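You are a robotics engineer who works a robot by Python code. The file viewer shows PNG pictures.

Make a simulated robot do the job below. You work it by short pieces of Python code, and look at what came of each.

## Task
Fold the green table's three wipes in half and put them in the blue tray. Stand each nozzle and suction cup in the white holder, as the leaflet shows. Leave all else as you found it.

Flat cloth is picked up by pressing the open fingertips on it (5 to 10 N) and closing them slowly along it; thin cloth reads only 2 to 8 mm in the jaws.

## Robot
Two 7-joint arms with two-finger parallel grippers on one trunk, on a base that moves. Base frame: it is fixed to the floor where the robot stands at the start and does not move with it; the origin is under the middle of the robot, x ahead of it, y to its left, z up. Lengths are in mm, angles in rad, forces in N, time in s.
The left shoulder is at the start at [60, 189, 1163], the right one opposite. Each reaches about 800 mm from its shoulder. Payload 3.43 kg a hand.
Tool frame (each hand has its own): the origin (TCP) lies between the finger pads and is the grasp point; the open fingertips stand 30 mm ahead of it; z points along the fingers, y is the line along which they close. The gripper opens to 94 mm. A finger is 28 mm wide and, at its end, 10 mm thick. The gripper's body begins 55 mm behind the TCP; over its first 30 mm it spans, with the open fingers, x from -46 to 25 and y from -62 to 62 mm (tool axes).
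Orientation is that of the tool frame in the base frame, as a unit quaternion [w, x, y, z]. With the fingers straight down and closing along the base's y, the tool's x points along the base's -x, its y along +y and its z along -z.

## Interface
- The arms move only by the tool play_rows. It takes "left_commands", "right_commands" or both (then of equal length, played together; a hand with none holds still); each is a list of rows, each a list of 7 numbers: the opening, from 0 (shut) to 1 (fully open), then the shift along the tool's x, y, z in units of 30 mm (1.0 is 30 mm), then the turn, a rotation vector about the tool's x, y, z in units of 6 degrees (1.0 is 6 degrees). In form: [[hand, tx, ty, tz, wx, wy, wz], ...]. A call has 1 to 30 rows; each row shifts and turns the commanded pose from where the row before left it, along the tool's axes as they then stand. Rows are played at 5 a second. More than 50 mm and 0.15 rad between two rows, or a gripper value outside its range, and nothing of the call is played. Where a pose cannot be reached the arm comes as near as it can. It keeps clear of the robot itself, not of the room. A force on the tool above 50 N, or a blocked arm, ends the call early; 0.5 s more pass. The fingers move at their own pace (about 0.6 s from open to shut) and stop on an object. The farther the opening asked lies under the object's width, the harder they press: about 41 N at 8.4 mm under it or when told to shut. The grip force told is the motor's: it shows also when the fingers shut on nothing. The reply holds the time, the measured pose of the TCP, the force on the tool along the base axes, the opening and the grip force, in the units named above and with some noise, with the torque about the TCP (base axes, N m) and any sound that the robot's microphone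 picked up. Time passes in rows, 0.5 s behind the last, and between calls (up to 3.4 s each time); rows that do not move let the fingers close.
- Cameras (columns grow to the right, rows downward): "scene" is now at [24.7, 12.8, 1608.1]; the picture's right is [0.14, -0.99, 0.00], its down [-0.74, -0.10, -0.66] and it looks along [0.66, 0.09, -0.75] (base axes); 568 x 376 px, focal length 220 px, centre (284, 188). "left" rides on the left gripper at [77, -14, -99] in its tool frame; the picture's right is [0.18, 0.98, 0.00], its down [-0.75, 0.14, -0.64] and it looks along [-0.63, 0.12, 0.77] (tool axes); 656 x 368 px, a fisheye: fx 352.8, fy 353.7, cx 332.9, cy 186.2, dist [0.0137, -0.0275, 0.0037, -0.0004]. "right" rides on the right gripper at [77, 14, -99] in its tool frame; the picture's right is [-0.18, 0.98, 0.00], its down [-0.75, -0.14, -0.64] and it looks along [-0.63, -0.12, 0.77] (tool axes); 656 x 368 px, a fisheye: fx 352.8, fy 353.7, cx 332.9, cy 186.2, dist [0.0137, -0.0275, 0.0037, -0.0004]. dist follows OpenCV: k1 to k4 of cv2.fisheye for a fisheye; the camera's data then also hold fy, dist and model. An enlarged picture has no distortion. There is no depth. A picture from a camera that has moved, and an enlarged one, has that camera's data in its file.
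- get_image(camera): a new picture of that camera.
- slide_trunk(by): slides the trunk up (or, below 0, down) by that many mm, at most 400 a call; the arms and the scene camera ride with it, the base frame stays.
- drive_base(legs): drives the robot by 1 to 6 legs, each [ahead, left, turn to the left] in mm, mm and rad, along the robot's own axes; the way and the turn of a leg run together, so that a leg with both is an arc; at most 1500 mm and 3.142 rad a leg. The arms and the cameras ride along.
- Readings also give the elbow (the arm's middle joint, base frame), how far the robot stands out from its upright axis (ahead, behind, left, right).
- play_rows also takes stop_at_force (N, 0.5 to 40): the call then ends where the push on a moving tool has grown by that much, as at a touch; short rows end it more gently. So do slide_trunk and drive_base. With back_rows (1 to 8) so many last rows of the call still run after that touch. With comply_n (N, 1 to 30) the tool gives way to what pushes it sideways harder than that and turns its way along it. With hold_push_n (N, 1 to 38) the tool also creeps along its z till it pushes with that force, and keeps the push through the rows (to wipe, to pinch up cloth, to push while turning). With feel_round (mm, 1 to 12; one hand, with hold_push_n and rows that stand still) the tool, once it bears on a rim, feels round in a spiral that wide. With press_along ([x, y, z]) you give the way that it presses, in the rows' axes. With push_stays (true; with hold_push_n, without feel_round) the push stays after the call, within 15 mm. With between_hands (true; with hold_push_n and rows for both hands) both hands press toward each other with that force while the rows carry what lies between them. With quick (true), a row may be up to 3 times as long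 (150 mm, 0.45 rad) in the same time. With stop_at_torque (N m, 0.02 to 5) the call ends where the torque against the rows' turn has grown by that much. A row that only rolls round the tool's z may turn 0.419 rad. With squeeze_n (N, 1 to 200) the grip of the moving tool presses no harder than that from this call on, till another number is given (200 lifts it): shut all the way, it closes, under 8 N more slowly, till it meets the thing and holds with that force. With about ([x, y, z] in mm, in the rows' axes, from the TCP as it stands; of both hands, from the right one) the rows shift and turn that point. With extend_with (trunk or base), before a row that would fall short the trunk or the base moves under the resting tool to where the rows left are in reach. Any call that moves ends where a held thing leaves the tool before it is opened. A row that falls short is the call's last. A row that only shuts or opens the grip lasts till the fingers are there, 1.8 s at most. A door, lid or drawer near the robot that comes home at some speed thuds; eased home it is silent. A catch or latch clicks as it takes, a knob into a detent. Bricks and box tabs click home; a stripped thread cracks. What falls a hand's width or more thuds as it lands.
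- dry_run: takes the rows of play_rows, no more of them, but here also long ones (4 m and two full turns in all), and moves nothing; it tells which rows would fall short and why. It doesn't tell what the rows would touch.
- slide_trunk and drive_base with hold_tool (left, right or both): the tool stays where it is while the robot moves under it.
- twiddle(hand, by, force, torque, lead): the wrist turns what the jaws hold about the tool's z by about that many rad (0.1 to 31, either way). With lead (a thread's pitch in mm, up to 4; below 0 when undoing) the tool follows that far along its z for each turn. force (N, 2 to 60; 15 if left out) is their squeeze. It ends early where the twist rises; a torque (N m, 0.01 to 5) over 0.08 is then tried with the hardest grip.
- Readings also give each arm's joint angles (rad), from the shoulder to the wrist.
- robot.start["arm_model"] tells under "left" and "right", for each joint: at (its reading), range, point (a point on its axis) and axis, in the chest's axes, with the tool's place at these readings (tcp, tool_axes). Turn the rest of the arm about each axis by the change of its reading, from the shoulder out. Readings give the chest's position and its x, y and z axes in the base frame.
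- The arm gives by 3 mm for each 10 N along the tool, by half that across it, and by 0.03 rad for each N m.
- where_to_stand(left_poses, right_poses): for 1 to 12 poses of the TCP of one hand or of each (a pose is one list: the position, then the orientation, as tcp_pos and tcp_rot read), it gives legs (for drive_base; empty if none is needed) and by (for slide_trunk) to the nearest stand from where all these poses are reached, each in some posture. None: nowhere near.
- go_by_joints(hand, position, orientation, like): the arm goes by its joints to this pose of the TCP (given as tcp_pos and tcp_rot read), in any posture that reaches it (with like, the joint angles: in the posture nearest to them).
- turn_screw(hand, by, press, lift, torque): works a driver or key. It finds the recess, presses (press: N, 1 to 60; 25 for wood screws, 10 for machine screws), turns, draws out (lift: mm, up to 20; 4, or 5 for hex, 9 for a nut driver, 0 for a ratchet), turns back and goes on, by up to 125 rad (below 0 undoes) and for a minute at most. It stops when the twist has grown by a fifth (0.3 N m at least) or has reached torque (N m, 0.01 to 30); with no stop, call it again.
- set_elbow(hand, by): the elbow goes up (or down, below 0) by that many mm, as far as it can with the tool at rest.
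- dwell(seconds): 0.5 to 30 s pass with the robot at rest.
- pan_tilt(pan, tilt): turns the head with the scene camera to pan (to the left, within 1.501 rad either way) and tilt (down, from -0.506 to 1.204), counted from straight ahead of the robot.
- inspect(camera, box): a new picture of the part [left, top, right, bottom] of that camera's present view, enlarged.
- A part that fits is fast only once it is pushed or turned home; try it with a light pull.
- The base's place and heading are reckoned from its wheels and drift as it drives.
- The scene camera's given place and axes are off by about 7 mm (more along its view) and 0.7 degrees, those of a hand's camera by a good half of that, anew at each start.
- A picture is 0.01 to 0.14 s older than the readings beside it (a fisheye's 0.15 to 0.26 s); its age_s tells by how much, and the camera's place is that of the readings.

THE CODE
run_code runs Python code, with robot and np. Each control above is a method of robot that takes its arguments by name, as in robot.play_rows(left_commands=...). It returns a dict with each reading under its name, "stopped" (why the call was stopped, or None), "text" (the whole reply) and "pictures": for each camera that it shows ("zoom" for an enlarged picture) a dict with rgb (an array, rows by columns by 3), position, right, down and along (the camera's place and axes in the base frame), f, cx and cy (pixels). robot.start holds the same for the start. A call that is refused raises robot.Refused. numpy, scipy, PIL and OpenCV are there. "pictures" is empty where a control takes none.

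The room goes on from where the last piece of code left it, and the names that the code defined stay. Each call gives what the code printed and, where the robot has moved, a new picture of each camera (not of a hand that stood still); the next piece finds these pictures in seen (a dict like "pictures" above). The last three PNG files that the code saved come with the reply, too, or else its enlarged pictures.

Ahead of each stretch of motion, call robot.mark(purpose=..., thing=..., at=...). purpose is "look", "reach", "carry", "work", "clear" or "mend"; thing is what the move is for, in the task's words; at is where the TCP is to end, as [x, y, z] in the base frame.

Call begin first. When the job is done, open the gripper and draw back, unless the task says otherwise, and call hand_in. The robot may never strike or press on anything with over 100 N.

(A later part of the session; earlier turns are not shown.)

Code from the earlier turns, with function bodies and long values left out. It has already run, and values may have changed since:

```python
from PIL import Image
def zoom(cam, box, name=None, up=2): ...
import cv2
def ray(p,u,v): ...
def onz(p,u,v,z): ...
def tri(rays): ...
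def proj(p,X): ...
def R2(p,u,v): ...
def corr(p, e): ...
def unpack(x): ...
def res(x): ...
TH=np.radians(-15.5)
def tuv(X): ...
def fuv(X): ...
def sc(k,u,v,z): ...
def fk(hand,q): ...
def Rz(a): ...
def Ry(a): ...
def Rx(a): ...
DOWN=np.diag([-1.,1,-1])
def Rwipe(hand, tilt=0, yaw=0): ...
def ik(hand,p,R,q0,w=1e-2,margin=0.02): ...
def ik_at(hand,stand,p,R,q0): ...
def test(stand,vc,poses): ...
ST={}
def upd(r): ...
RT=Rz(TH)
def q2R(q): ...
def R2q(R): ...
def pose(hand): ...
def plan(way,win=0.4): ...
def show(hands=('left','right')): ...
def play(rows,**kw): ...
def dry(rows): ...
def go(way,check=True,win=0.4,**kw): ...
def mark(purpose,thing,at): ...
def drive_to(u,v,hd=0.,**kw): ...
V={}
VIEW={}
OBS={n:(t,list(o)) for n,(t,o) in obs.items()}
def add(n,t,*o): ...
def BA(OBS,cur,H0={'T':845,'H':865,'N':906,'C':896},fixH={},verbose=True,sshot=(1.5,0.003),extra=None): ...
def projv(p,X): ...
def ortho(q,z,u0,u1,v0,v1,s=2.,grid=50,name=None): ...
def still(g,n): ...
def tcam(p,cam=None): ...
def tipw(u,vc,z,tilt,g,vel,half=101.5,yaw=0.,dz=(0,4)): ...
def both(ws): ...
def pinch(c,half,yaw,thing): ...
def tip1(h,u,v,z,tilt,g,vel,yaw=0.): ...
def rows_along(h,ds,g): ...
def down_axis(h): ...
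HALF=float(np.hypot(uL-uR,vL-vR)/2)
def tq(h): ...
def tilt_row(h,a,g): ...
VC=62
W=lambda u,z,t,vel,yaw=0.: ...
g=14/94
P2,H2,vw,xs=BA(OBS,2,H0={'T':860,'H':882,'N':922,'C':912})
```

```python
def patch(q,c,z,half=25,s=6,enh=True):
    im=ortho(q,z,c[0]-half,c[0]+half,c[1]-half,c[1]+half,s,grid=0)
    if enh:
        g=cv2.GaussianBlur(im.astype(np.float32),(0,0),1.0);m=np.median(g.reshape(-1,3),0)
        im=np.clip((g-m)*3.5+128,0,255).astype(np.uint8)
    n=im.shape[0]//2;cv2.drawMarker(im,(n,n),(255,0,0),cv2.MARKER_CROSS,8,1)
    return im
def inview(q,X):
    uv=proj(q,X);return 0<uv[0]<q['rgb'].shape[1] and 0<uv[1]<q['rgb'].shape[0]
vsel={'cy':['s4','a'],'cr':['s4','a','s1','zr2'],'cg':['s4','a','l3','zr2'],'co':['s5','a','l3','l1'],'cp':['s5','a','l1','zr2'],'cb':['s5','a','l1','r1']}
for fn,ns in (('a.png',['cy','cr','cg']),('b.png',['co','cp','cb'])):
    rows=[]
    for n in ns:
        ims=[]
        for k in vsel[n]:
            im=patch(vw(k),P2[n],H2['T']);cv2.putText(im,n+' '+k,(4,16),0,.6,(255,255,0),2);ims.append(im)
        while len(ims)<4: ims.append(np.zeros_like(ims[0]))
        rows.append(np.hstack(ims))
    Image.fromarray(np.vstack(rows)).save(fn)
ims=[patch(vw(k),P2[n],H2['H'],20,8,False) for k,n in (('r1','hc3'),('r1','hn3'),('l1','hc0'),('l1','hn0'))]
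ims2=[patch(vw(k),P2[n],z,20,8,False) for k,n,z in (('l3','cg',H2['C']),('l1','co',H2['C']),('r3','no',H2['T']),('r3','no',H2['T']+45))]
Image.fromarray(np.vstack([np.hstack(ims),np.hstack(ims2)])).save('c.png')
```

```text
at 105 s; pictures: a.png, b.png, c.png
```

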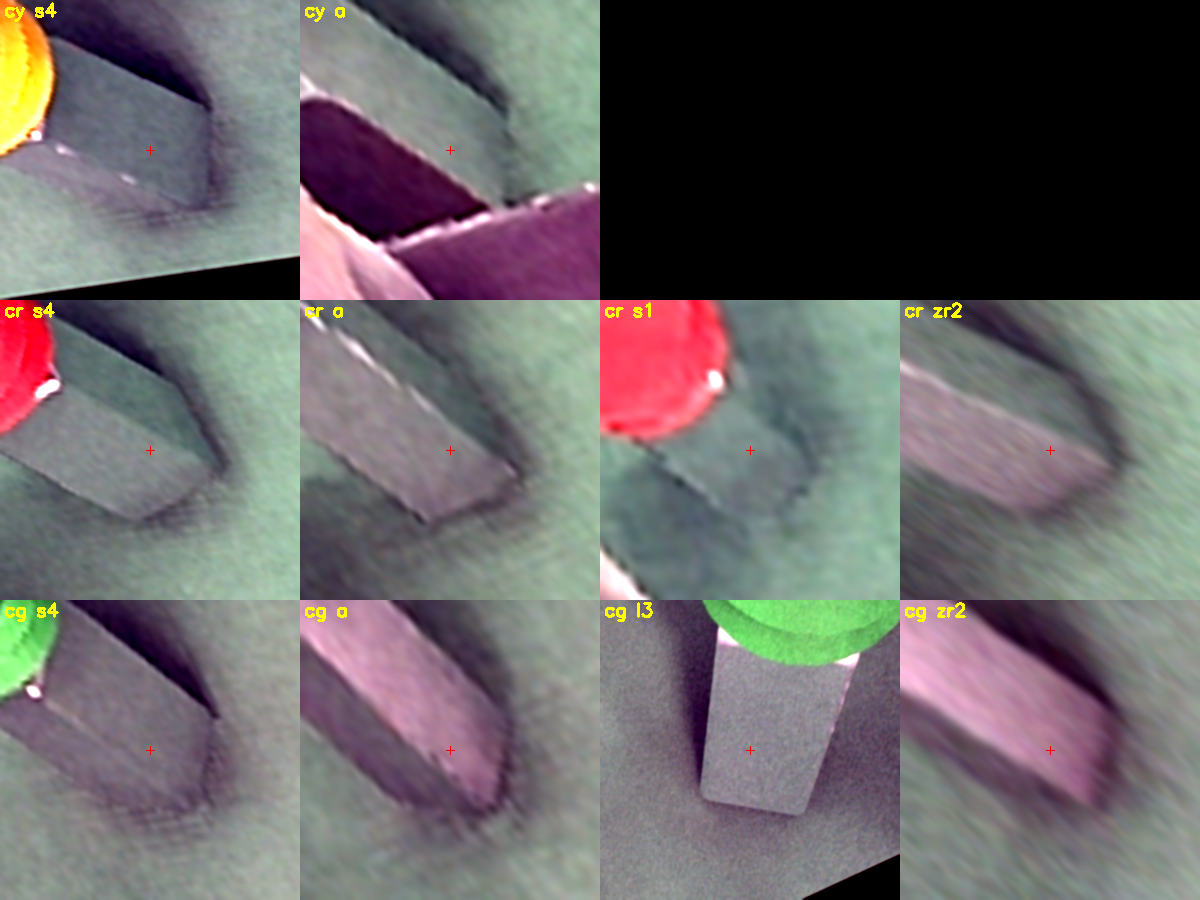

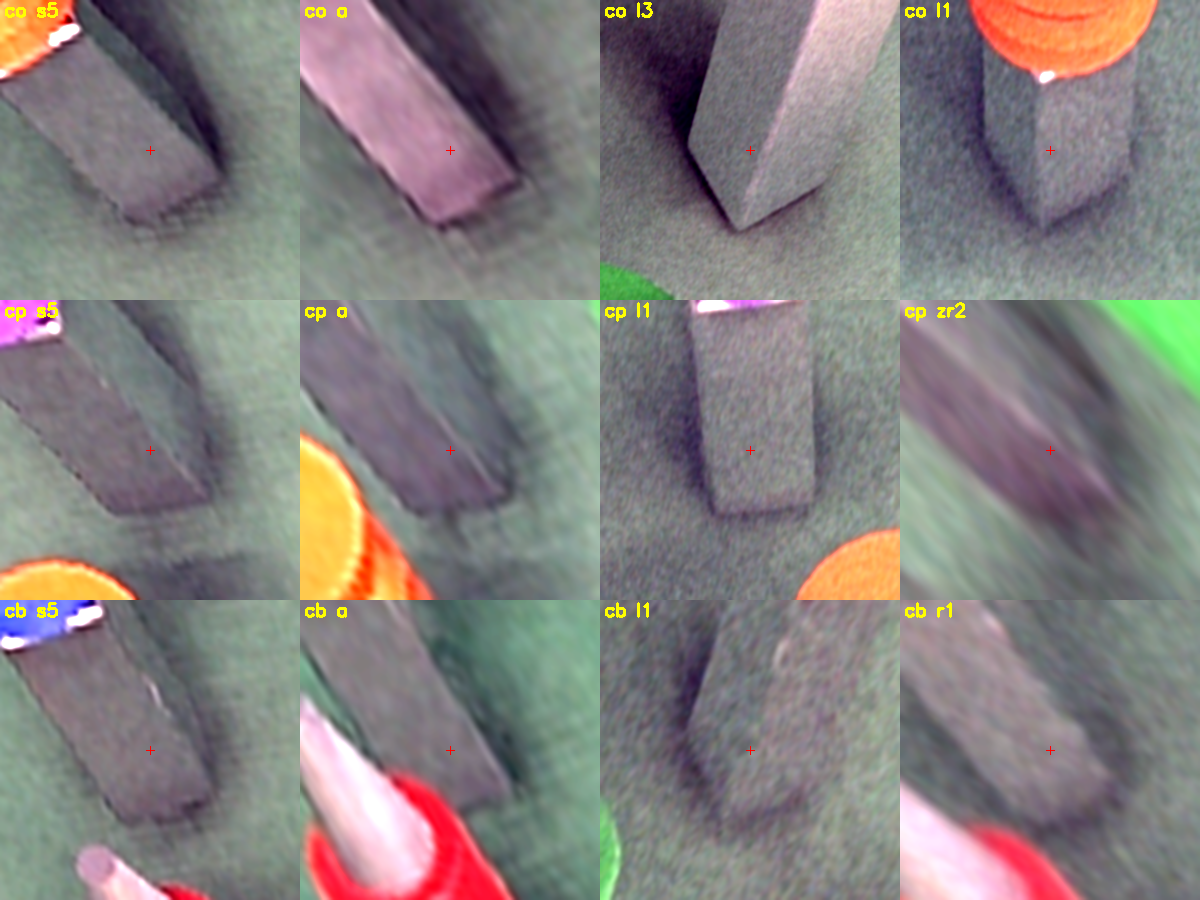

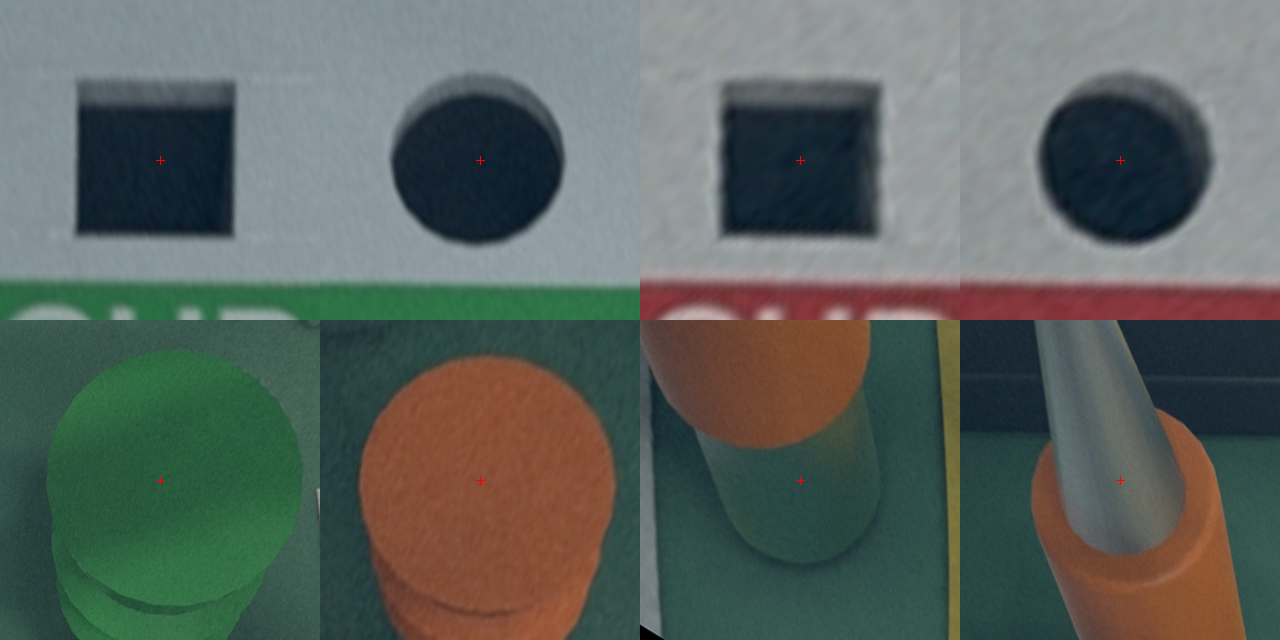

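```python
CYAW=dict(cy=-2.8,cr=27.5,cg=-10.,co=30.,cp=6.,cb=17.)
TILT=np.radians(40)
def Rp(psi,t=None): return Rz(np.radians(psi))@Ry(-(TILT if t is None else t))@Rz(np.pi)@DOWN
def tcp_of(G,R): return np.array(G,float)-20*R[:,2]
s_=zoom('scene',[230,120,310,173],'a.png');qs=tcam(s_,'scene')
def tryall(stand,lst,side=-1):
    for n,psi,z in lst:
        R=Rp(psi);p=tcp_of([P2[n][0],P2[n][1],z],R)
        best=None
        for q0 in ([0,.6,.4,1.6,0,.3,-2.8],[0,.6,.4,1.6,-1.2,.5,-1.8],[0,.6,.4,1.6,1.2,-.5,-2.8],[0,.6,.4,1.6,1.2,.5,-2.8],[0,.6,.4,1.6,-1.2,-.5,-1.8]):
            q0=np.array(q0);q0[0]=np.arctan2(p[1]-205*R[1,2]-stand[1]-189,p[0]-205*R[0,2]-stand[0]-60)
            q,ep,er=ik_at('left',stand,p,R,q0)
            if ep<2 and er<.01:
                pts=fk('left',q)[2]@Rz(stand[2]).T+[stand[0],stand[1],stand[3]]
                s=str(q.round(1).tolist())
                if best is None: best=[]
                if all(abs(q[4]-b_[0][4])>.5 for b_ in best): best.append((q,pts))
        print(n,psi,[ (b_[0].round(1).tolist(),'wr',b_[1][5].round().tolist(),'el',b_[1][3].round().tolist()) for b_ in best] if best else None)
lst=[('cy',90,907),('hc2',2,940),('cr',55,907),('hc0',27,940),('co',50,907),('hc1',19,940),('cp',30,907),('hc5',23,940),('cb',47,907),('hc4',29,940),('cg',90,907),('hc3',9,940),('nb',45,903),('np',70,903),('no',20,903),('hn5',10,935)]
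for stand in [(292,211,0,970),(292,380,0,970)]:
    print(stand);tryall(stand,lst)
```

```text
(292, 211, 0, 970)
cy 90 [([0.9, -0.1, 0.8, 1.5, -1.0, 0.5, -1.7], 'wr', [570.0, 668.0, 1079.0], 'el', [424.0, 489.0, 1223.0])]
hc2 2 None
cr 55 [([1.0, 0.4, -0.2, 2.2, -2.5, -0.0, -0.7], 'wr', [541.0, 687.0, 1079.0], 'el', [428.0, 516.0, 1259.0])]
hc0 27 [([0.1, 0.5, 0.2, 1.3, -0.5, 0.5, -2.5], 'wr', [817.0, 468.0, 1112.0], 'el', [562.0, 430.0, 1200.0])]
co 50 [([0.5, 0.4, 0.4, 1.3, -0.6, 0.4, -2.3], 'wr', [741.0, 633.0, 1079.0], 'el', [530.0, 506.0, 1196.0])]
hc1 19 [([0.1, 0.5, 0.2, 1.3, -0.4, 0.4, -2.6], 'wr', [809.0, 433.0, 1112.0], 'el', [554.0, 414.0, 1208.0])]
cp 30 None
hc5 23 [([-0.4, 0.6, 0.2, 1.1, -0.7, 0.8, -1.9], 'wr', [809.0, 207.0, 1112.0], 'el', [566.0, 309.0, 1182.0])]
cb 47 [([0.3, 0.7, 0.2, 1.1, -0.6, 0.6, -2.2], 'wr', [846.0, 537.0, 1079.0], 'el', [594.0, 467.0, 1158.0])]
hc4 29 [([-0.3, 0.6, 0.2, 1.2, -0.7, 0.8, -1.9], 'wr', [816.0, 248.0, 1112.0], 'el', [567.0, 329.0, 1187.0])]
cg 90 [([0.6, 0.4, 0.4, 1.3, -0.9, 0.8, -1.6], 'wr', [736.0, 643.0, 1079.0], 'el', [527.0, 510.0, 1194.0])]
hc3 9 [([-0.1, 0.5, 0.2, 1.4, -0.4, 0.4, -2.5], 'wr', [801.0, 350.0, 1112.0], 'el', [549.0, 377.0, 1212.0])]
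nb 45 [([0.6, 0.7, 0.2, 1.2, -0.2, 0.4, -2.8], 'wr', [744.0, 697.0, 1075.0], 'el', [542.0, 544.0, 1175.0])]
np 70 [([0.8, 0.1, 0.7, 1.4, -0.8, 0.4, -2.1], 'wr', [632.0, 685.0, 1075.0], 'el', [465.0, 515.0, 1208.0])]
no 20 [([0.1, -0.3, 0.8, 1.9, -1.1, 0.2, -1.9], 'wr', [620.0, 428.0, 1075.0], 'el', [409.0, 405.0, 1247.0])]
hn5 10 [([-0.4, 0.2, 0.5, 1.4, -0.8, 0.5, -2.0], 'wr', [725.0, 241.0, 1107.0], 'el', [498.0, 336.0, 1225.0])]
(292, 380, 0, 970)
cy 90 [([0.4, -0.3, 0.6, 2.1, -1.1, 0.7, -1.1], 'wr', [570.0, 668.0, 1079.0], 'el', [386.0, 584.0, 1261.0])]
hc2 2 [([-0.3, 0.5, 0.2, 1.3, -0.5, 0.5, -2.4], 'wr', [800.0, 421.0, 1112.0], 'el', [555.0, 501.0, 1199.0])]
cr 55 [([0.6, -0.3, 0.5, 2.2, -1.5, 0.3, -1.4], 'wr', [541.0, 687.0, 1079.0], 'el', [374.0, 582.0, 1268.0])]
hc0 27 [([-0.2, 0.5, 0.3, 1.2, -0.7, 0.7, -2.0], 'wr', [817.0, 468.0, 1112.0], 'el', [563.0, 522.0, 1195.0])]
co 50 [([0.2, 0.1, 0.7, 1.4, -0.9, 0.6, -1.7], 'wr', [741.0, 633.0, 1079.0], 'el', [507.0, 594.0, 1213.0])]
hc1 19 [([-0.3, 0.5, 0.3, 1.2, -0.7, 0.6, -2.1], 'wr', [809.0, 433.0, 1112.0], 'el', [559.0, 506.0, 1195.0])]
cp 30 [([0.3, 0.5, 0.3, 1.4, -0.5, 0.3, -2.5], 'wr', [784.0, 694.0, 1079.0], 'el', [549.0, 626.0, 1200.0])]
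hc5 23 None
cb 47 [([-0.1, 0.6, 0.3, 1.1, -0.8, 0.8, -1.8], 'wr', [846.0, 537.0, 1079.0], 'el', [589.0, 553.0, 1170.0])]
hc4 29 None
cg 90 [([0.2, 0.3, 0.4, 1.6, -0.9, 0.9, -1.2], 'wr', [736.0, 643.0, 1079.0], 'el', [512.0, 599.0, 1229.0])]
hc3 9 [([-0.5, 0.6, 0.2, 1.1, -0.6, 0.7, -2.2], 'wr', [801.0, 349.0, 1112.0], 'el', [563.0, 465.0, 1179.0])]
nb 45 [([0.3, 0.2, 0.6, 1.3, -0.8, 0.4, -2.0], 'wr', [744.0, 697.0, 1075.0], 'el', [516.0, 622.0, 1205.0])]
np 70 [([0.4, -0.3, 0.9, 1.6, -1.0, 0.6, -1.5], 'wr', [632.0, 685.0, 1075.0], 'el', [423.0, 598.0, 1228.0])]
no 20 [([-0.5, -0.3, 0.9, 1.6, -1.0, 0.6, -1.5], 'wr', [620.0, 428.0, 1075.0], 'el', [419.0, 532.0, 1228.0])]
hn5 10 [([-0.7, 0.6, 0.2, 1.1, -0.7, 0.8, -1.8], 'wr', [725.0, 241.0, 1107.0], 'el', [527.0, 414.0, 1180.0])]
at 105 s; pictures: a.png
```

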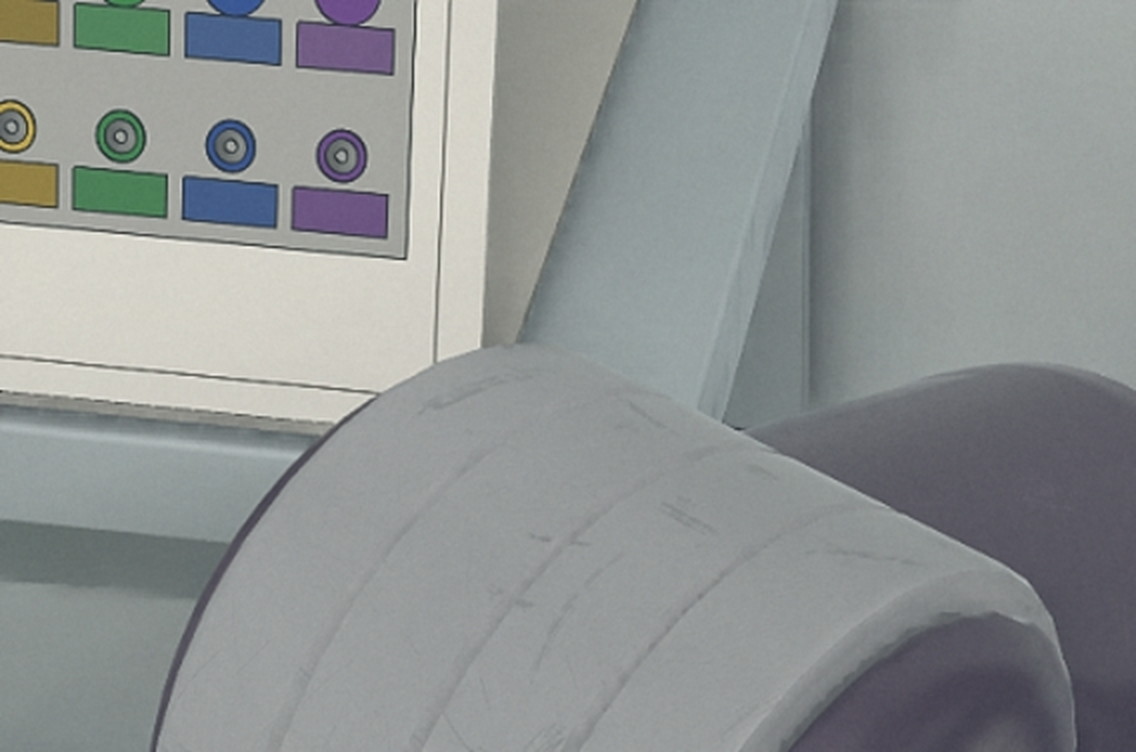

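```python
def edge_uz(o1,o2):
    # each: (camera,pixel); the edge runs along v
    A=[];b_=[]
    for q,u,v in (o1,o2):
        o,d_=ray(q,u/2,v/2);A.append([d_[2],-d_[0]]);b_.append(d_[2]*o[0]-d_[0]*o[2])
    return np.linalg.solve(A,b_)
print('bottom',edge_uz((qs,200,540),(vw('d'),800,245)),'top',edge_uz((qs,200,440),(vw('d'),800,215)))
def marg(stand,n,psi,z):
    R=Rp(psi);p=tcp_of([P2[n][0],P2[n][1],z],R)
    q0=np.array([0,.5,.3,1.3,-.6,.5,-2.2]);q0[0]=np.arctan2(p[1]-205*R[1,2]-stand[1]-189,p[0]-205*R[0,2]-stand[0]-60)
    q,ep,er=ik_at('left',stand,p,R,q0)
    if ep>1.5 or er>.01: return '--'
    return '%.2f/%.1f'%(q[5],q[6])
lst=[('cy',90,907),('hc2',2,940),('cr',65,907),('hc0',37,940),('co',50,907),('hc1',19,940),('cp',38,907),('hc5',31,940),('hc5',31,907),('cb',47,907),('hc4',29,940),('cg',90,907),('hc3',9,940),('nb',50,903)]
print([l[0] for l in lst])
for zc in (970,1000):
  for ub in (292,320):
    for vb in (211,255,290):
        print(zc,ub,vb,[marg((ub,vb,0,zc),*l) for l in lst])
```

```text
bottom [ 772.56 1206.16] top [ 778.51 1227.12]
['cy', 'hc2', 'cr', 'hc0', 'co', 'hc1', 'cp', 'hc5', 'hc5', 'cb', 'hc4', 'cg', 'hc3', 'nb']
970 292 211 ['0.50/-1.6', '--', '0.19/-2.2', '0.62/-2.2', '0.38/-2.3', '0.43/-2.6', '0.50/-2.9', '0.93/-1.8', '0.87/-1.8', '0.62/-2.2', '0.79/-1.9', '0.80/-1.6', '0.42/-2.5', '0.43/-2.6']
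970 292 255 ['0.54/-1.5', '0.37/-2.9', '0.24/-2.0', '0.66/-2.1', '0.40/-2.1', '0.47/-2.4', '0.44/-2.8', '--', '0.94/-1.7', '0.65/-2.1', '0.88/-1.9', '0.82/-1.5', '0.48/-2.4', '0.40/-2.4']
970 292 290 ['0.58/-1.4', '0.39/-2.8', '0.29/-1.8', '0.71/-2.0', '0.43/-2.0', '0.51/-2.3', '0.41/-2.6', '--', '--', '0.68/-2.0', '0.94/-1.8', '0.85/-1.4', '0.53/-2.3', '0.40/-2.2']
970 320 211 ['0.45/-1.6', '--', '0.14/-2.2', '0.56/-2.1', '0.32/-2.3', '0.38/-2.5', '0.42/-3.0', '0.89/-1.7', '0.83/-1.7', '0.55/-2.1', '0.76/-1.8', '0.74/-1.5', '0.38/-2.5', '0.36/-2.6']
970 320 255 ['0.49/-1.5', '0.31/-2.9', '0.19/-2.1', '0.61/-2.0', '0.35/-2.1', '0.42/-2.3', '0.36/-2.8', '--', '0.92/-1.7', '0.58/-2.0', '0.84/-1.8', '0.77/-1.4', '0.44/-2.3', '0.34/-2.4']
970 320 290 ['0.53/-1.4', '0.34/-2.7', '0.22/-1.8', '0.66/-1.9', '0.39/-1.9', '0.47/-2.2', '0.34/-2.6', '--', '--', '0.62/-1.9', '0.91/-1.8', '0.81/-1.4', '0.49/-2.2', '0.35/-2.2']
1000 292 211 ['0.47/-1.5', '--', '0.18/-2.1', '0.56/-2.1', '0.33/-2.2', '0.36/-2.5', '0.42/-2.9', '0.87/-1.8', '0.82/-1.7', '0.57/-2.1', '0.74/-1.8', '0.75/-1.5', '0.35/-2.5', '0.36/-2.5']
1000 292 255 ['0.51/-1.4', '0.29/-2.9', '0.23/-1.9', '0.61/-2.0', '0.35/-2.0', '0.40/-2.3', '0.36/-2.7', '0.94/-1.7', '0.91/-1.7', '0.59/-2.0', '0.82/-1.8', '0.78/-1.4', '0.41/-2.3', '0.34/-2.3']
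1000 292 290 ['0.56/-1.3', '0.31/-2.7', '0.26/-1.6', '0.65/-1.9', '0.39/-1.9', '0.45/-2.2', '0.34/-2.5', '--', '--', '0.62/-1.9', '0.89/-1.8', '0.81/-1.3', '0.47/-2.2', '0.35/-2.1']
1000 320 211 ['0.43/-1.6', '--', '0.13/-2.1', '0.50/-2.0', '0.28/-2.2', '0.30/-2.4', '0.34/-2.9', '0.84/-1.7', '0.78/-1.6', '0.50/-2.0', '0.70/-1.7', '0.70/-1.5', '0.31/-2.3', '0.29/-2.5']
1000 320 255 ['0.47/-1.4', '0.23/-2.8', '0.17/-1.9', '0.56/-1.9', '0.31/-1.9', '0.36/-2.2', '0.29/-2.7', '0.93/-1.7', '0.87/-1.6', '0.54/-1.9', '0.78/-1.7', '0.73/-1.4', '0.37/-2.2', '0.29/-2.2']
1000 320 290 ['0.50/-1.2', '0.26/-2.6', '0.20/-1.4', '0.61/-1.8', '0.36/-1.8', '0.41/-2.1', '0.27/-2.5', '--', '0.94/-1.6', '0.57/-1.8', '0.85/-1.7', '0.77/-1.3', '0.43/-2.1', '0.31/-2.0']
at 105 s; pictures: none, as the robot has not moved
```

```python
PARTS={n:np.array(P2[n][:2]) for n in ('cy','cr','cg','co','cp','cb','np','nb','ng','nr','ny','no')}
ZT=860.5
def hand_pts(w):
    P=[]
    for z in np.r_[30,25,20,15,np.arange(8,-56,-7)]:
        th=10 if z>16 else 13 if z>-40 else 15
        for x in (-14,-7,0,7,14):
            for s in (1,-1):
                for y in (w/2,w/2+th/2,w/2+th): P.append((x,s*y,z))
    for z in (-55,-70,-90,-110):
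        for y in np.linspace(-62,62,17):
            for x in (-25,0,25): P.append((x,y,z))
        for y in np.linspace(-25,25,7):
            for x in (-46,-36): P.append((x,y,z))
    for d in np.array(np.meshgrid([-1,0,1],[-1,0,1],[-1,0,1])).reshape(3,-1).T: P.append(np.array([82,-14,-105])+d*19)
    return np.array(P,float)
def d_cyl(P,c,r,z0,z1):
    dr=np.hypot(P[:,0]-c[0],P[:,1]-c[1])-r;dz=np.maximum(z0-P[:,2],P[:,2]-z1)
    return np.where((dr<0)&(dz<0),np.maximum(dr,dz),np.hypot(np.maximum(dr,0),np.maximum(dz,0))).min()
def d_box(P,lo,hi):
    d=np.maximum(np.array(lo)-P,P-np.array(hi));return np.where((d<0).all(1),d.max(1),np.linalg.norm(np.maximum(d,0),axis=1))
def d_part(P,n):
    c=PARTS[n]
    if n[0]=='c': return min(d_cyl(P,c,16,ZT+34,ZT+54),d_cyl(P,c,12.7,ZT,ZT+36))
    return min(d_cyl(P,c,12,ZT,ZT+45),d_cyl(P,c,7.5,ZT,ZT+54),d_cyl(P,c,4,ZT,ZT+64))
def held_pts(n,p,R):
    G=p+20*R[:,2];zg=46 if n[0]=='c' else 42
    prof=[(0,12.7),(18,12.7),(36,14),(52,16)] if n[0]=='c' else [(0,10),(22,12),(43,12),(62,3)]
    return np.array([G+[r*np.cos(a),r*np.sin(a),z-zg] for z,r in prof for a in np.arange(12)*np.pi/6])
def stand_now():
    b=ST['robot x, y, heading'];c=RT.T@np.array(ST['chest position']);return (c[0],c[1],b[2]-TH,c[2])
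def clearance(ps,gs,held=None,stand=None,q=None,skip=(),arm=True):
    stand=stand or stand_now();q=np.array(ST['left_joint angles']) if q is None else q;res={};qs=[]
    def put(k,d,i):
        if k not in res or d<res[k][0]: res[k]=(round(float(d),1),i)
    for i,((p,R),g) in enumerate(zip(ps,gs)):
        w=(32 if held[0]=='c' else 24) if held else g*94
        P=hand_pts(w)@R.T+p
        put('holder',d_box(P,(818,230,850),(978,569,883)).min(),i)
        if held: 
            Hp=held_pts(held,p,R);P=np.vstack([P,Hp]);put('held-holder',d_box(Hp,(818,230,850),(978,569,883)).min(),i)
        put('wall',min(1000-P[:,0].max(),855-P[:,1].max()),i)
        for n in PARTS:
            if n!=held and n not in skip: put(n,d_part(P,n),i)
        if arm:
            q,ep,er=ik_at('left',stand,p,R,q);qs.append(q);put('-ikerr',-(ep+200*er),i)
            J=fk('left',q)[2]@Rz(stand[2]).T+[stand[0],stand[1],stand[3]]
            ax=(J[5]-J[4])/np.linalg.norm(J[5]-J[4]);s=np.linspace(0,260,14)
            C=J[5]-np.outer(s,ax);rad=43+np.clip(s-60,0,200)*.09
            C=np.vstack([C,p+R@[82,-14,-105]]);rad=np.r_[rad,30]
            put('shelf',(d_box(C,(772,308,1206),(1010,830,1700))-rad).min(),i)
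    return {k:v for k,v in sorted(res.items(),key=lambda kv:kv[1][0]) if v[0]<25 or k=='shelf'},qs
def pw(G,psi,g,vel,t=None):
    R=Rp(psi,t);return (tcp_of(G,R),R,g,vel)
OC=40/94
Rm=Rz(np.radians(-8))@Ry(np.radians(-12))@Rx(np.radians(10))@Rwipe('left')
way={'left':[([715,250,1003],Rm,OC,170),pw((665,640,1000),70,OC,200)],'right':[tip1('right',765,-36,972,24,30/94,100),tip1('right',745,-30,972,28,30/94,100)]}
rows,ps=plan(way);cl,qs_=clearance(ps['left'],[r[0] for r in rows['left']]);print(len(rows['left']),cl,np.array(qs_)[::3].round(1));print(dry(rows))
p,R=ps['left'][-1];q=qs_[-1]
for zc in (1130,1090,1050,1000):
    q,ep,er=ik_at('left',(292,211,0,zc),p,R,q);print(zc,q,round(ep,1),ik_at('right',(292,211,0,zc),*ps['right'][-1],np.array(ST['right_joint angles'])))
```

```text
16 {'-ikerr': (-0.0, 15), 'shelf': (74.2, 6)} [[-0.5  0.6  0.4  1.4 -0.3  0.6 -0.9]
 [-0.5  0.4  0.5  1.7 -0.4  0.5 -0.8]
 [-0.4  0.2  0.6  1.9 -0.7  0.5 -0.8]
 [-0.1  0.1  0.7  1.9 -1.   0.5 -0.8]
 [ 0.2 -0.   0.8  1.9 -1.4  0.5 -0.7]
 [ 0.4 -0.1  0.9  1.8 -1.7  0.5 -0.7]]
every row is in reach
1130 [ 0.38 -0.07  0.77  1.91 -1.53  0.5  -0.91] 0.0 (array([ 0.18, -0.21,  0.96,  1.76,  0.51,  0.17, -2.24]), np.float64(0.000417349396011913), np.float64(2.06966335875734e-05))
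1090 [ 0.38 -0.08  0.61  1.98 -1.34  0.52 -1.12] 0.0 (array([ 0.18, -0.13,  0.66,  1.92,  0.39,  0.22, -2.11]), np.float64(0.00031262983662663747), np.float64(1.1129670034554734e-05))
1050 [ 0.38 -0.1   0.47  2.02 -1.14  0.56 -1.35] 0.0 (array([ 0.18, -0.11,  0.47,  1.99,  0.26,  0.32, -1.98]), np.float64(0.00035960166279807156), np.float64(3.846409749068514e-06))
1000 [ 0.38 -0.12  0.34  2.   -0.93  0.64 -1.61] 0.0 (array([ 0.18, -0.14,  0.36,  1.96,  0.18,  0.49, -1.88]), np.float64(0.00027683117692646475), np.float64(1.501640450247402e-06))
at 105 s; pictures: scene
```

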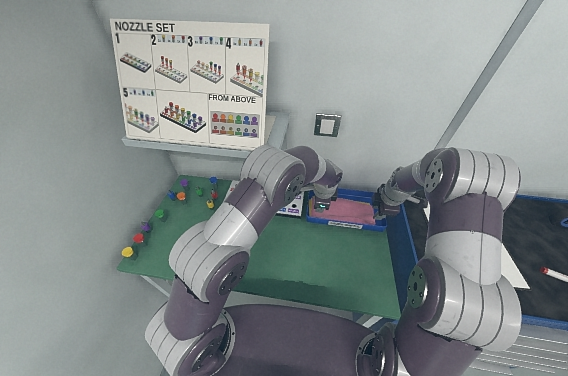

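```python
mark('reach','red suction cup',tcp_of([*PARTS['cr'],906.5],Rp(82)))
r=play(rows);show()
r=upd(robot.slide_trunk(by=-170,hold_tool='both'));print(r['stopped']);show()
V['s7']=zoom('scene',[100,130,300,300],'a.png')
```

```text
left joints allow a turn about the tool's z of: [2.618, -4.014] | right joints allow a turn about the tool's z of: [6.283, -0.698]
left uvz [ 661.3  627.7 1013.2] z-axis [0.222, 0.602, -0.767] F [ 0.4  0.5 -0.1] w 40.9 gf 0.0 elbow [ 479.  450. 1402.] q [ 0.37 -0.05  0.92  1.84 -1.7   0.5  -0.71]
right uvz [730.6 -30.  997.8] z-axis [0.468, -0.005, -0.884] F [-0.1 -1.   0.1] w 31.0 gf 0.2 elbow [ 461.    3. 1388.] q [ 0.19 -0.25  1.18  1.64  0.74  0.12 -2.47]
base uv [291.8 211.1] hd 0.002 chest z 1166.7 out [470.0, 260.0, 450.0, 350.0] t 109.6
None
left uvz [ 661.5  627.8 1014.3] z-axis [0.222, 0.602, -0.767] F [ 0.6  0.6 -0.2] w 40.9 gf 0.0 elbow [ 472.  449. 1398.] q [ 0.37 -0.08  0.93  1.83 -1.65  0.5  -0.77]
right uvz [731.3 -29.7 999.1] z-axis [0.47, -0.005, -0.883] F [ 0.2 -0.7 -0.2] w 31.0 gf 0.0 elbow [ 459.    4. 1388.] q [ 0.19 -0.24  1.14  1.66  0.69  0.13 -2.42]
base uv [291.8 211.1] hd 0.002 chest z 1160.7 out [470.0, 260.0, 450.0, 350.0] t 111.9
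at 112 s; pictures: scene, right, left, a.png
```

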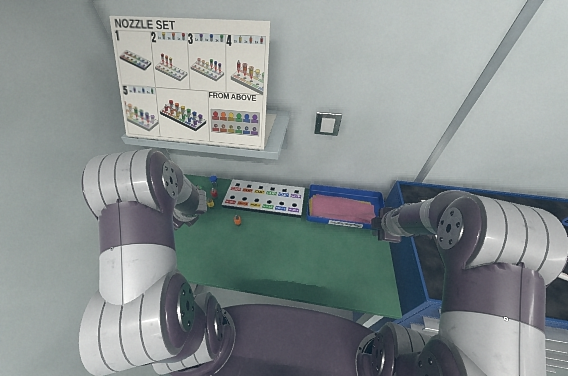

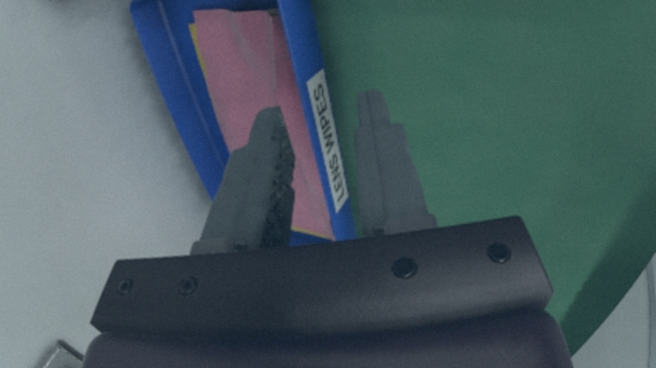

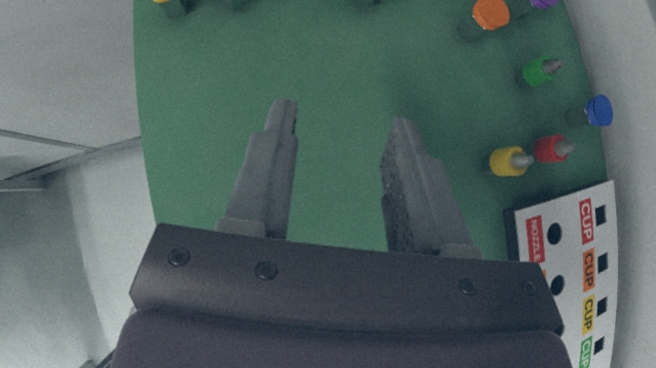

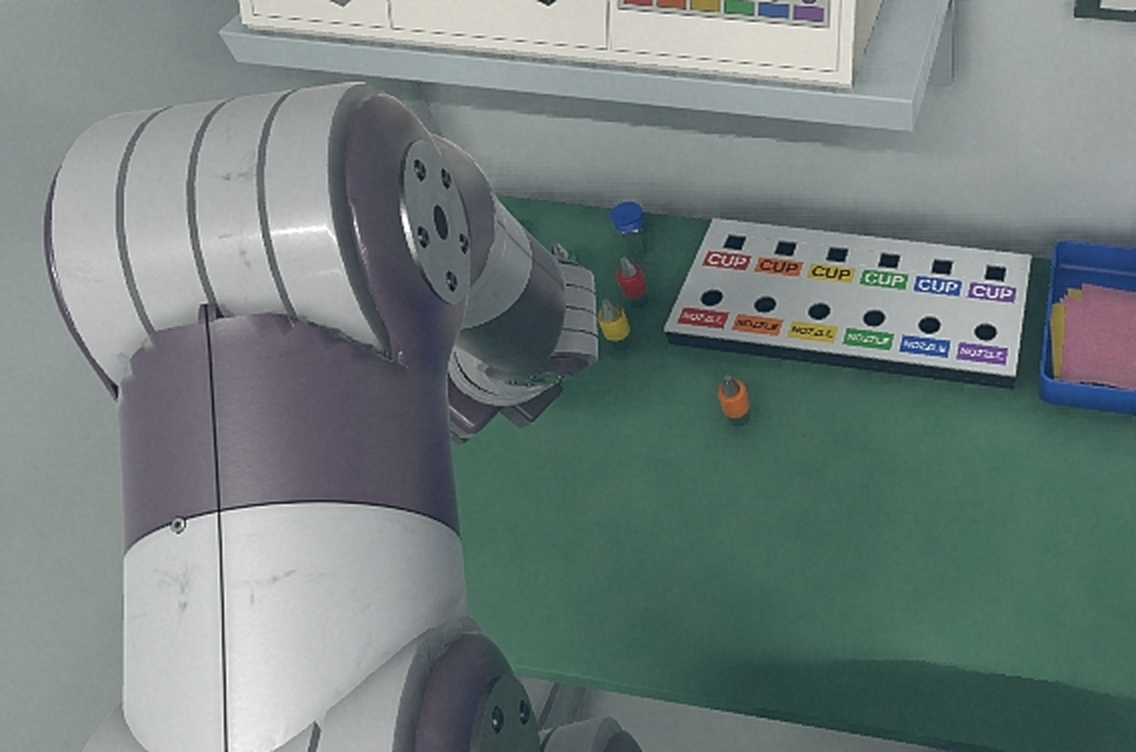

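```python
print(r['text'])
V['l4']=zoom('left',[440,0,656,368],'a.png');VIEW['l4']=(V['l4'],'left',2,'l4')
V['l5']=zoom('left',[130,0,420,130],'b.png');VIEW['l5']=(V['l5'],'left',2,'l4')
```

```text
clock: 111.9
left_tcp_pos: [805.2, 428.2, 1014.3]
left_tcp_rot: [-0.155, 0.836, 0.431, 0.304]
left_contact_force: [0.7, 0.4, -0.2]
left_wrist_torque: [0.05, 0.13, 0.16]
left_grip_width: 40.9
left_grip_force: 0.0
left_joint angles: [0.372, -0.082, 0.932, 1.826, -1.646, 0.501, -0.77]
left_elbow: [574.9, 306.1, 1398.0]
right_tcp_pos: [696.8, -224.1, 999.1]
right_tcp_rot: [0.145, -0.586, 0.773, -0.194]
right_contact_force: [0.0, -0.7, -0.2]
right_wrist_torque: [0.08, -0.01, 0.04]
right_grip_width: 31.0
right_grip_force: 0.0
right_joint angles: [0.188, -0.243, 1.138, 1.662, 0.688, 0.131, -2.417]
right_elbow: [443.0, -118.8, 1387.9]
right hand out of reach, approached as far as the arm can: row 1
trunk travel left (down, up): [-733.0, 257.0]
robot x, y, heading: [337.6, 125.4, -0.269]
stands out: [470.0, 260.0, 450.0, 350.0]
chest position: [340.2, 126.1, 1160.7]
chest axes: [[0.9642, -0.265, -0.0009], [0.265, 0.9642, -0.0002], [0.0009, 0.0, 1.0]]
head pan, tilt: [0.136, 0.845]
at 112 s; pictures: a.png, b.png
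```

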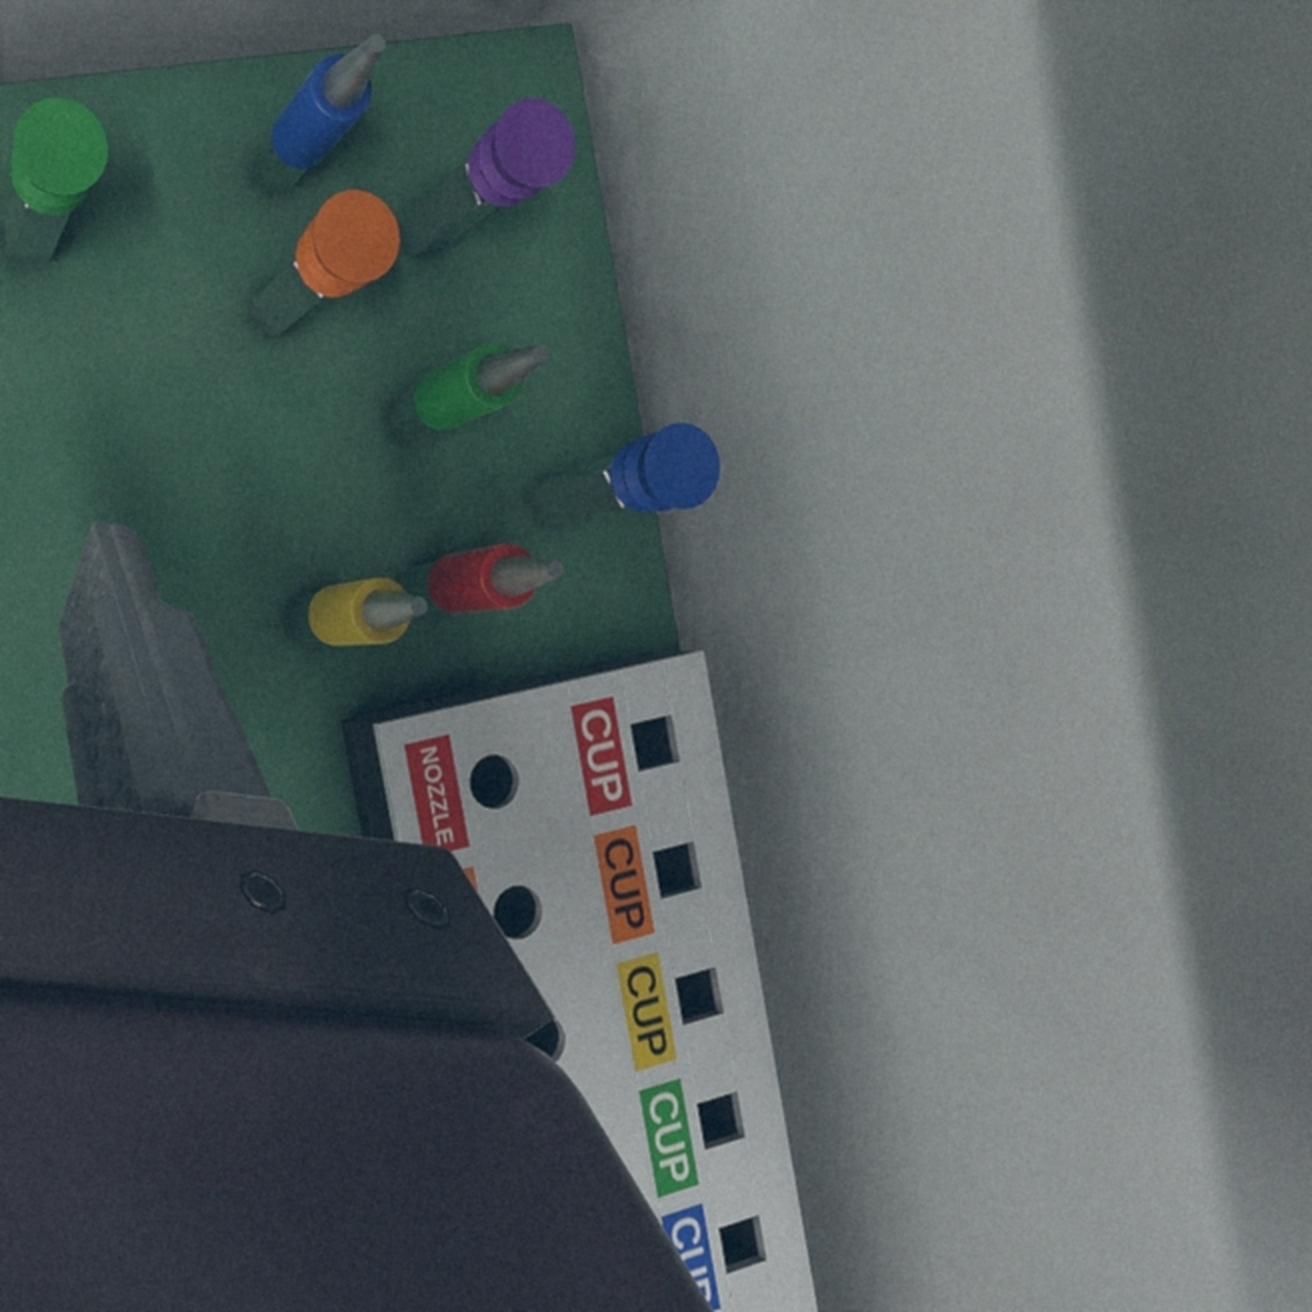

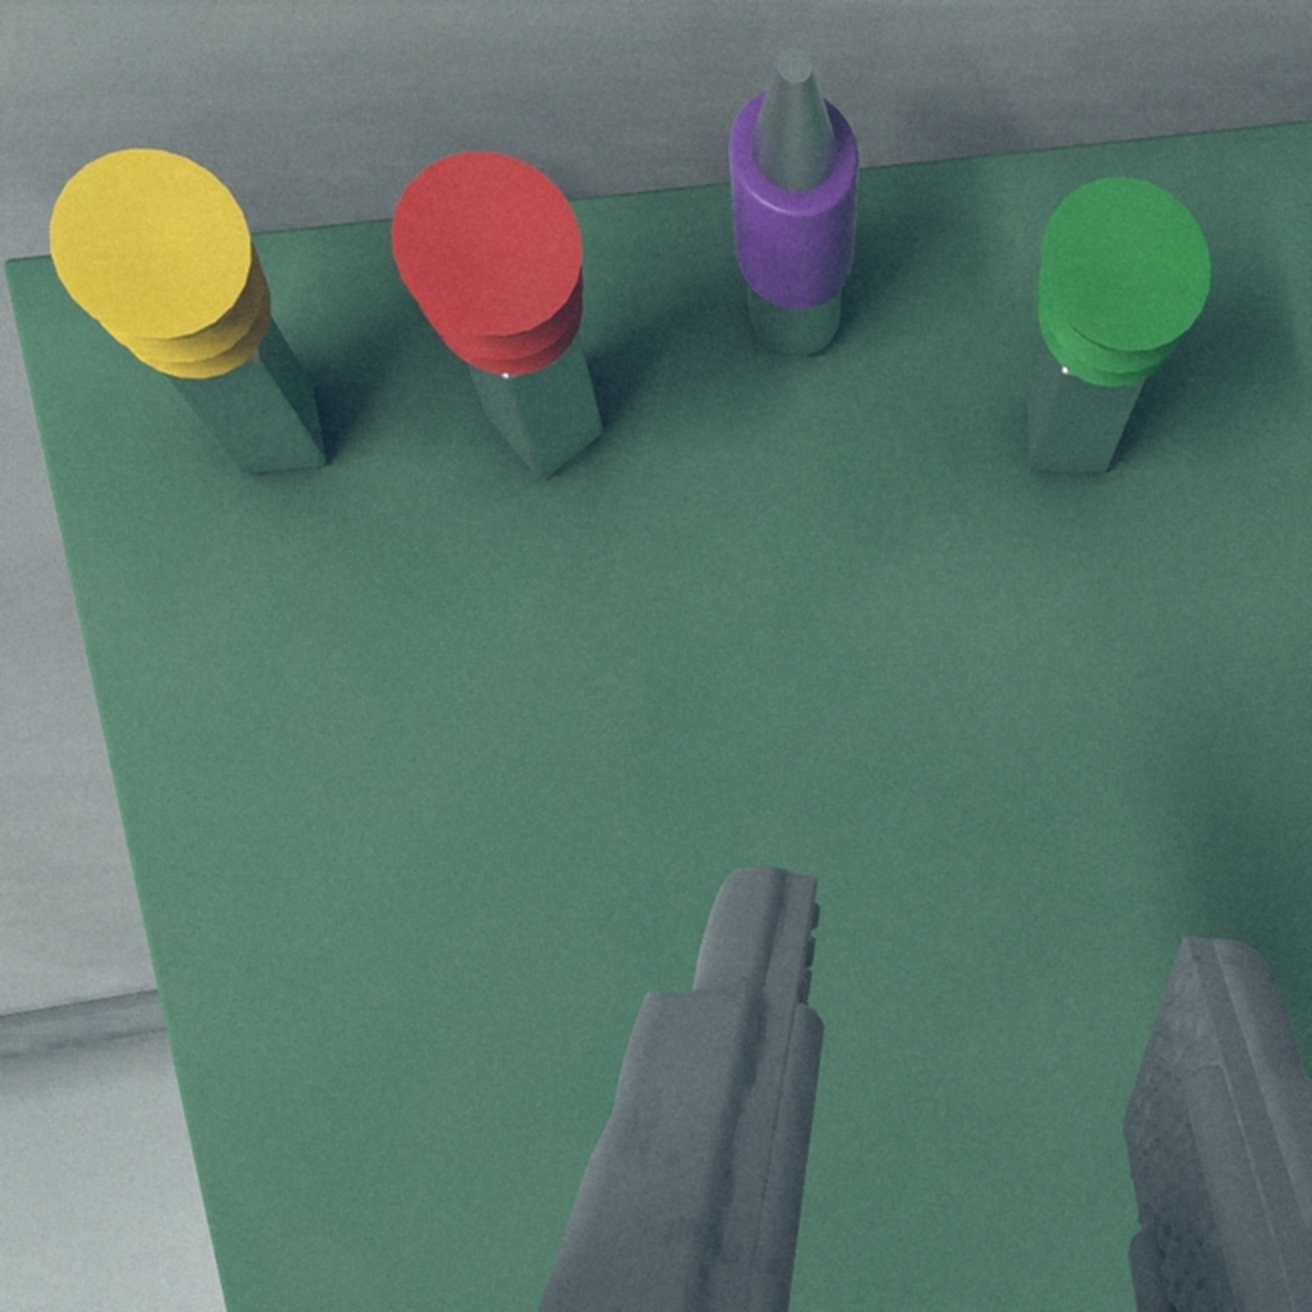

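```python
V['l6']=zoom('left',[440,0,560,70],None);VIEW['l6']=(V['l6'],'left',2,'l4')
V['l7']=zoom('left',[540,70,630,150],None);VIEW['l7']=(V['l7'],'left',2,'l4')
V['l8']=zoom('left',[130,0,260,40],None);VIEW['l8']=(V['l8'],'left',2,'l4')
V['l9']=zoom('left',[320,0,420,30],None);VIEW['l9']=(V['l9'],'left',2,'l4')
V['l10']=zoom('left',[490,170,640,368],None);VIEW['l10']=(V['l10'],'left',2,'l4')
V['s8']=zoom('scene',[215,170,310,233],None)
ims=[]
for n,k in (('cy','l8'),('cr','l8'),('cg','l9'),('co','l6'),('cp','l6'),('cb','l7')):
    im=patch(tcam(V[k],'left'),P2[n],H2['T'],20,10);cv2.putText(im,n,(4,16),0,.6,(255,255,0),2);ims.append(im)
Image.fromarray(np.vstack([np.hstack(ims[:3]),np.hstack(ims[3:])])).save('a.png')
mark('clear','blue tray',[730,-30,970])
r=go({'right':[tip1('right',745,-30,1108,25,30/94,150)]})
mark('reach','red suction cup',tcp_of([*PARTS['cr'],906.5],Rp(82)))
r=upd(robot.slide_trunk(by=-165,hold_tool='left'));print([l for l in r['text'].split('\n') if 'reach' in l],r['stopped']);show()
```

```text
right joints allow a turn about the tool's z of: [4.887, -1.047]
['right hand out of reach, approached as far as the arm can: row 1'] None
left uvz [ 661.4  627.7 1015.7] z-axis [0.221, 0.604, -0.765] F [ 0.7  0.4 -0.2] w 40.9 gf 0.0 elbow [ 415.  425. 1341.] q [ 0.37 -0.2   0.65  1.92 -1.12  0.56 -1.37]
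right uvz [ 732.2  -29.7 1016. ] z-axis [0.421, -0.002, -0.907] F [ 0.4 -0.5  0. ] w 31.0 gf 0.1 elbow [ 416.   13. 1344.] q [ 0.18 -0.21  0.62  1.83  0.17  0.48 -1.88]
base uv [291.8 211.1] hd 0.002 chest z 1056.8 out [470.0, 260.0, 450.0, 350.0] t 120.4
at 120 s; pictures: scene, right, a.png
```

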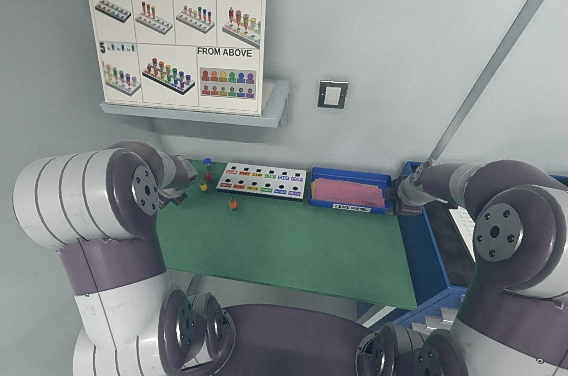

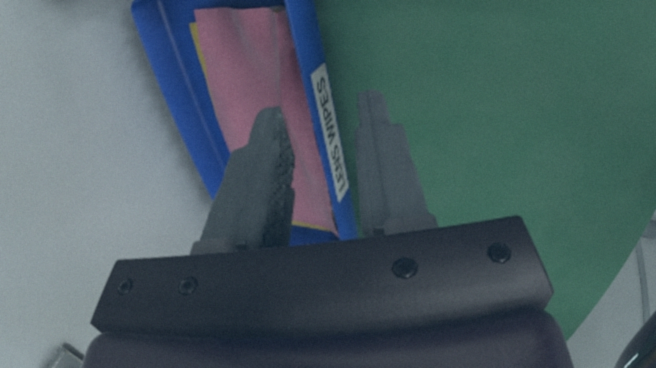

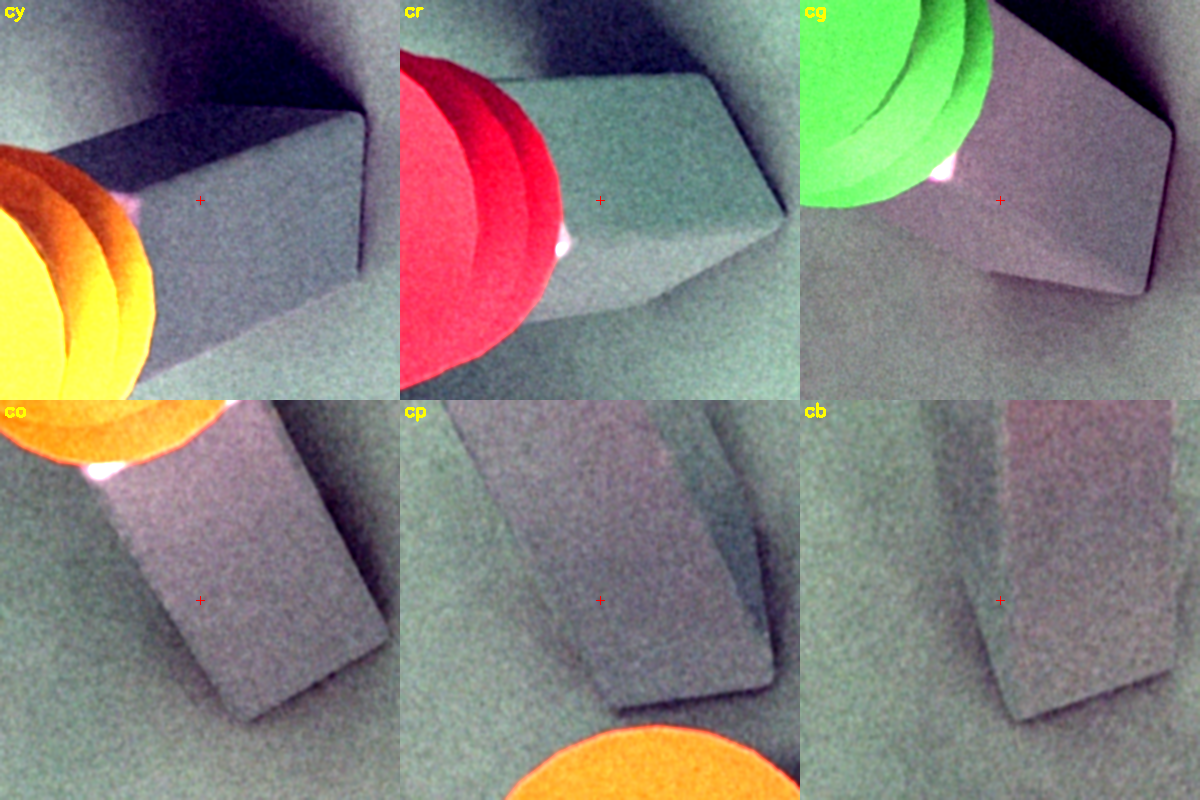

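```python
CYAW=dict(cy=-2.8,cr=29.5,cg=-9.6,co=30.2,cp=8.3,cb=18.7)
ortho(tcam(V['l10'],'left'),883,810,990,300,590,4,grid=20,name='a.png');
ortho(vw('r1'),883,810,990,300,590,4,grid=20,name='b.png');
```

```text
at 120 s; pictures: a.png, b.png
```

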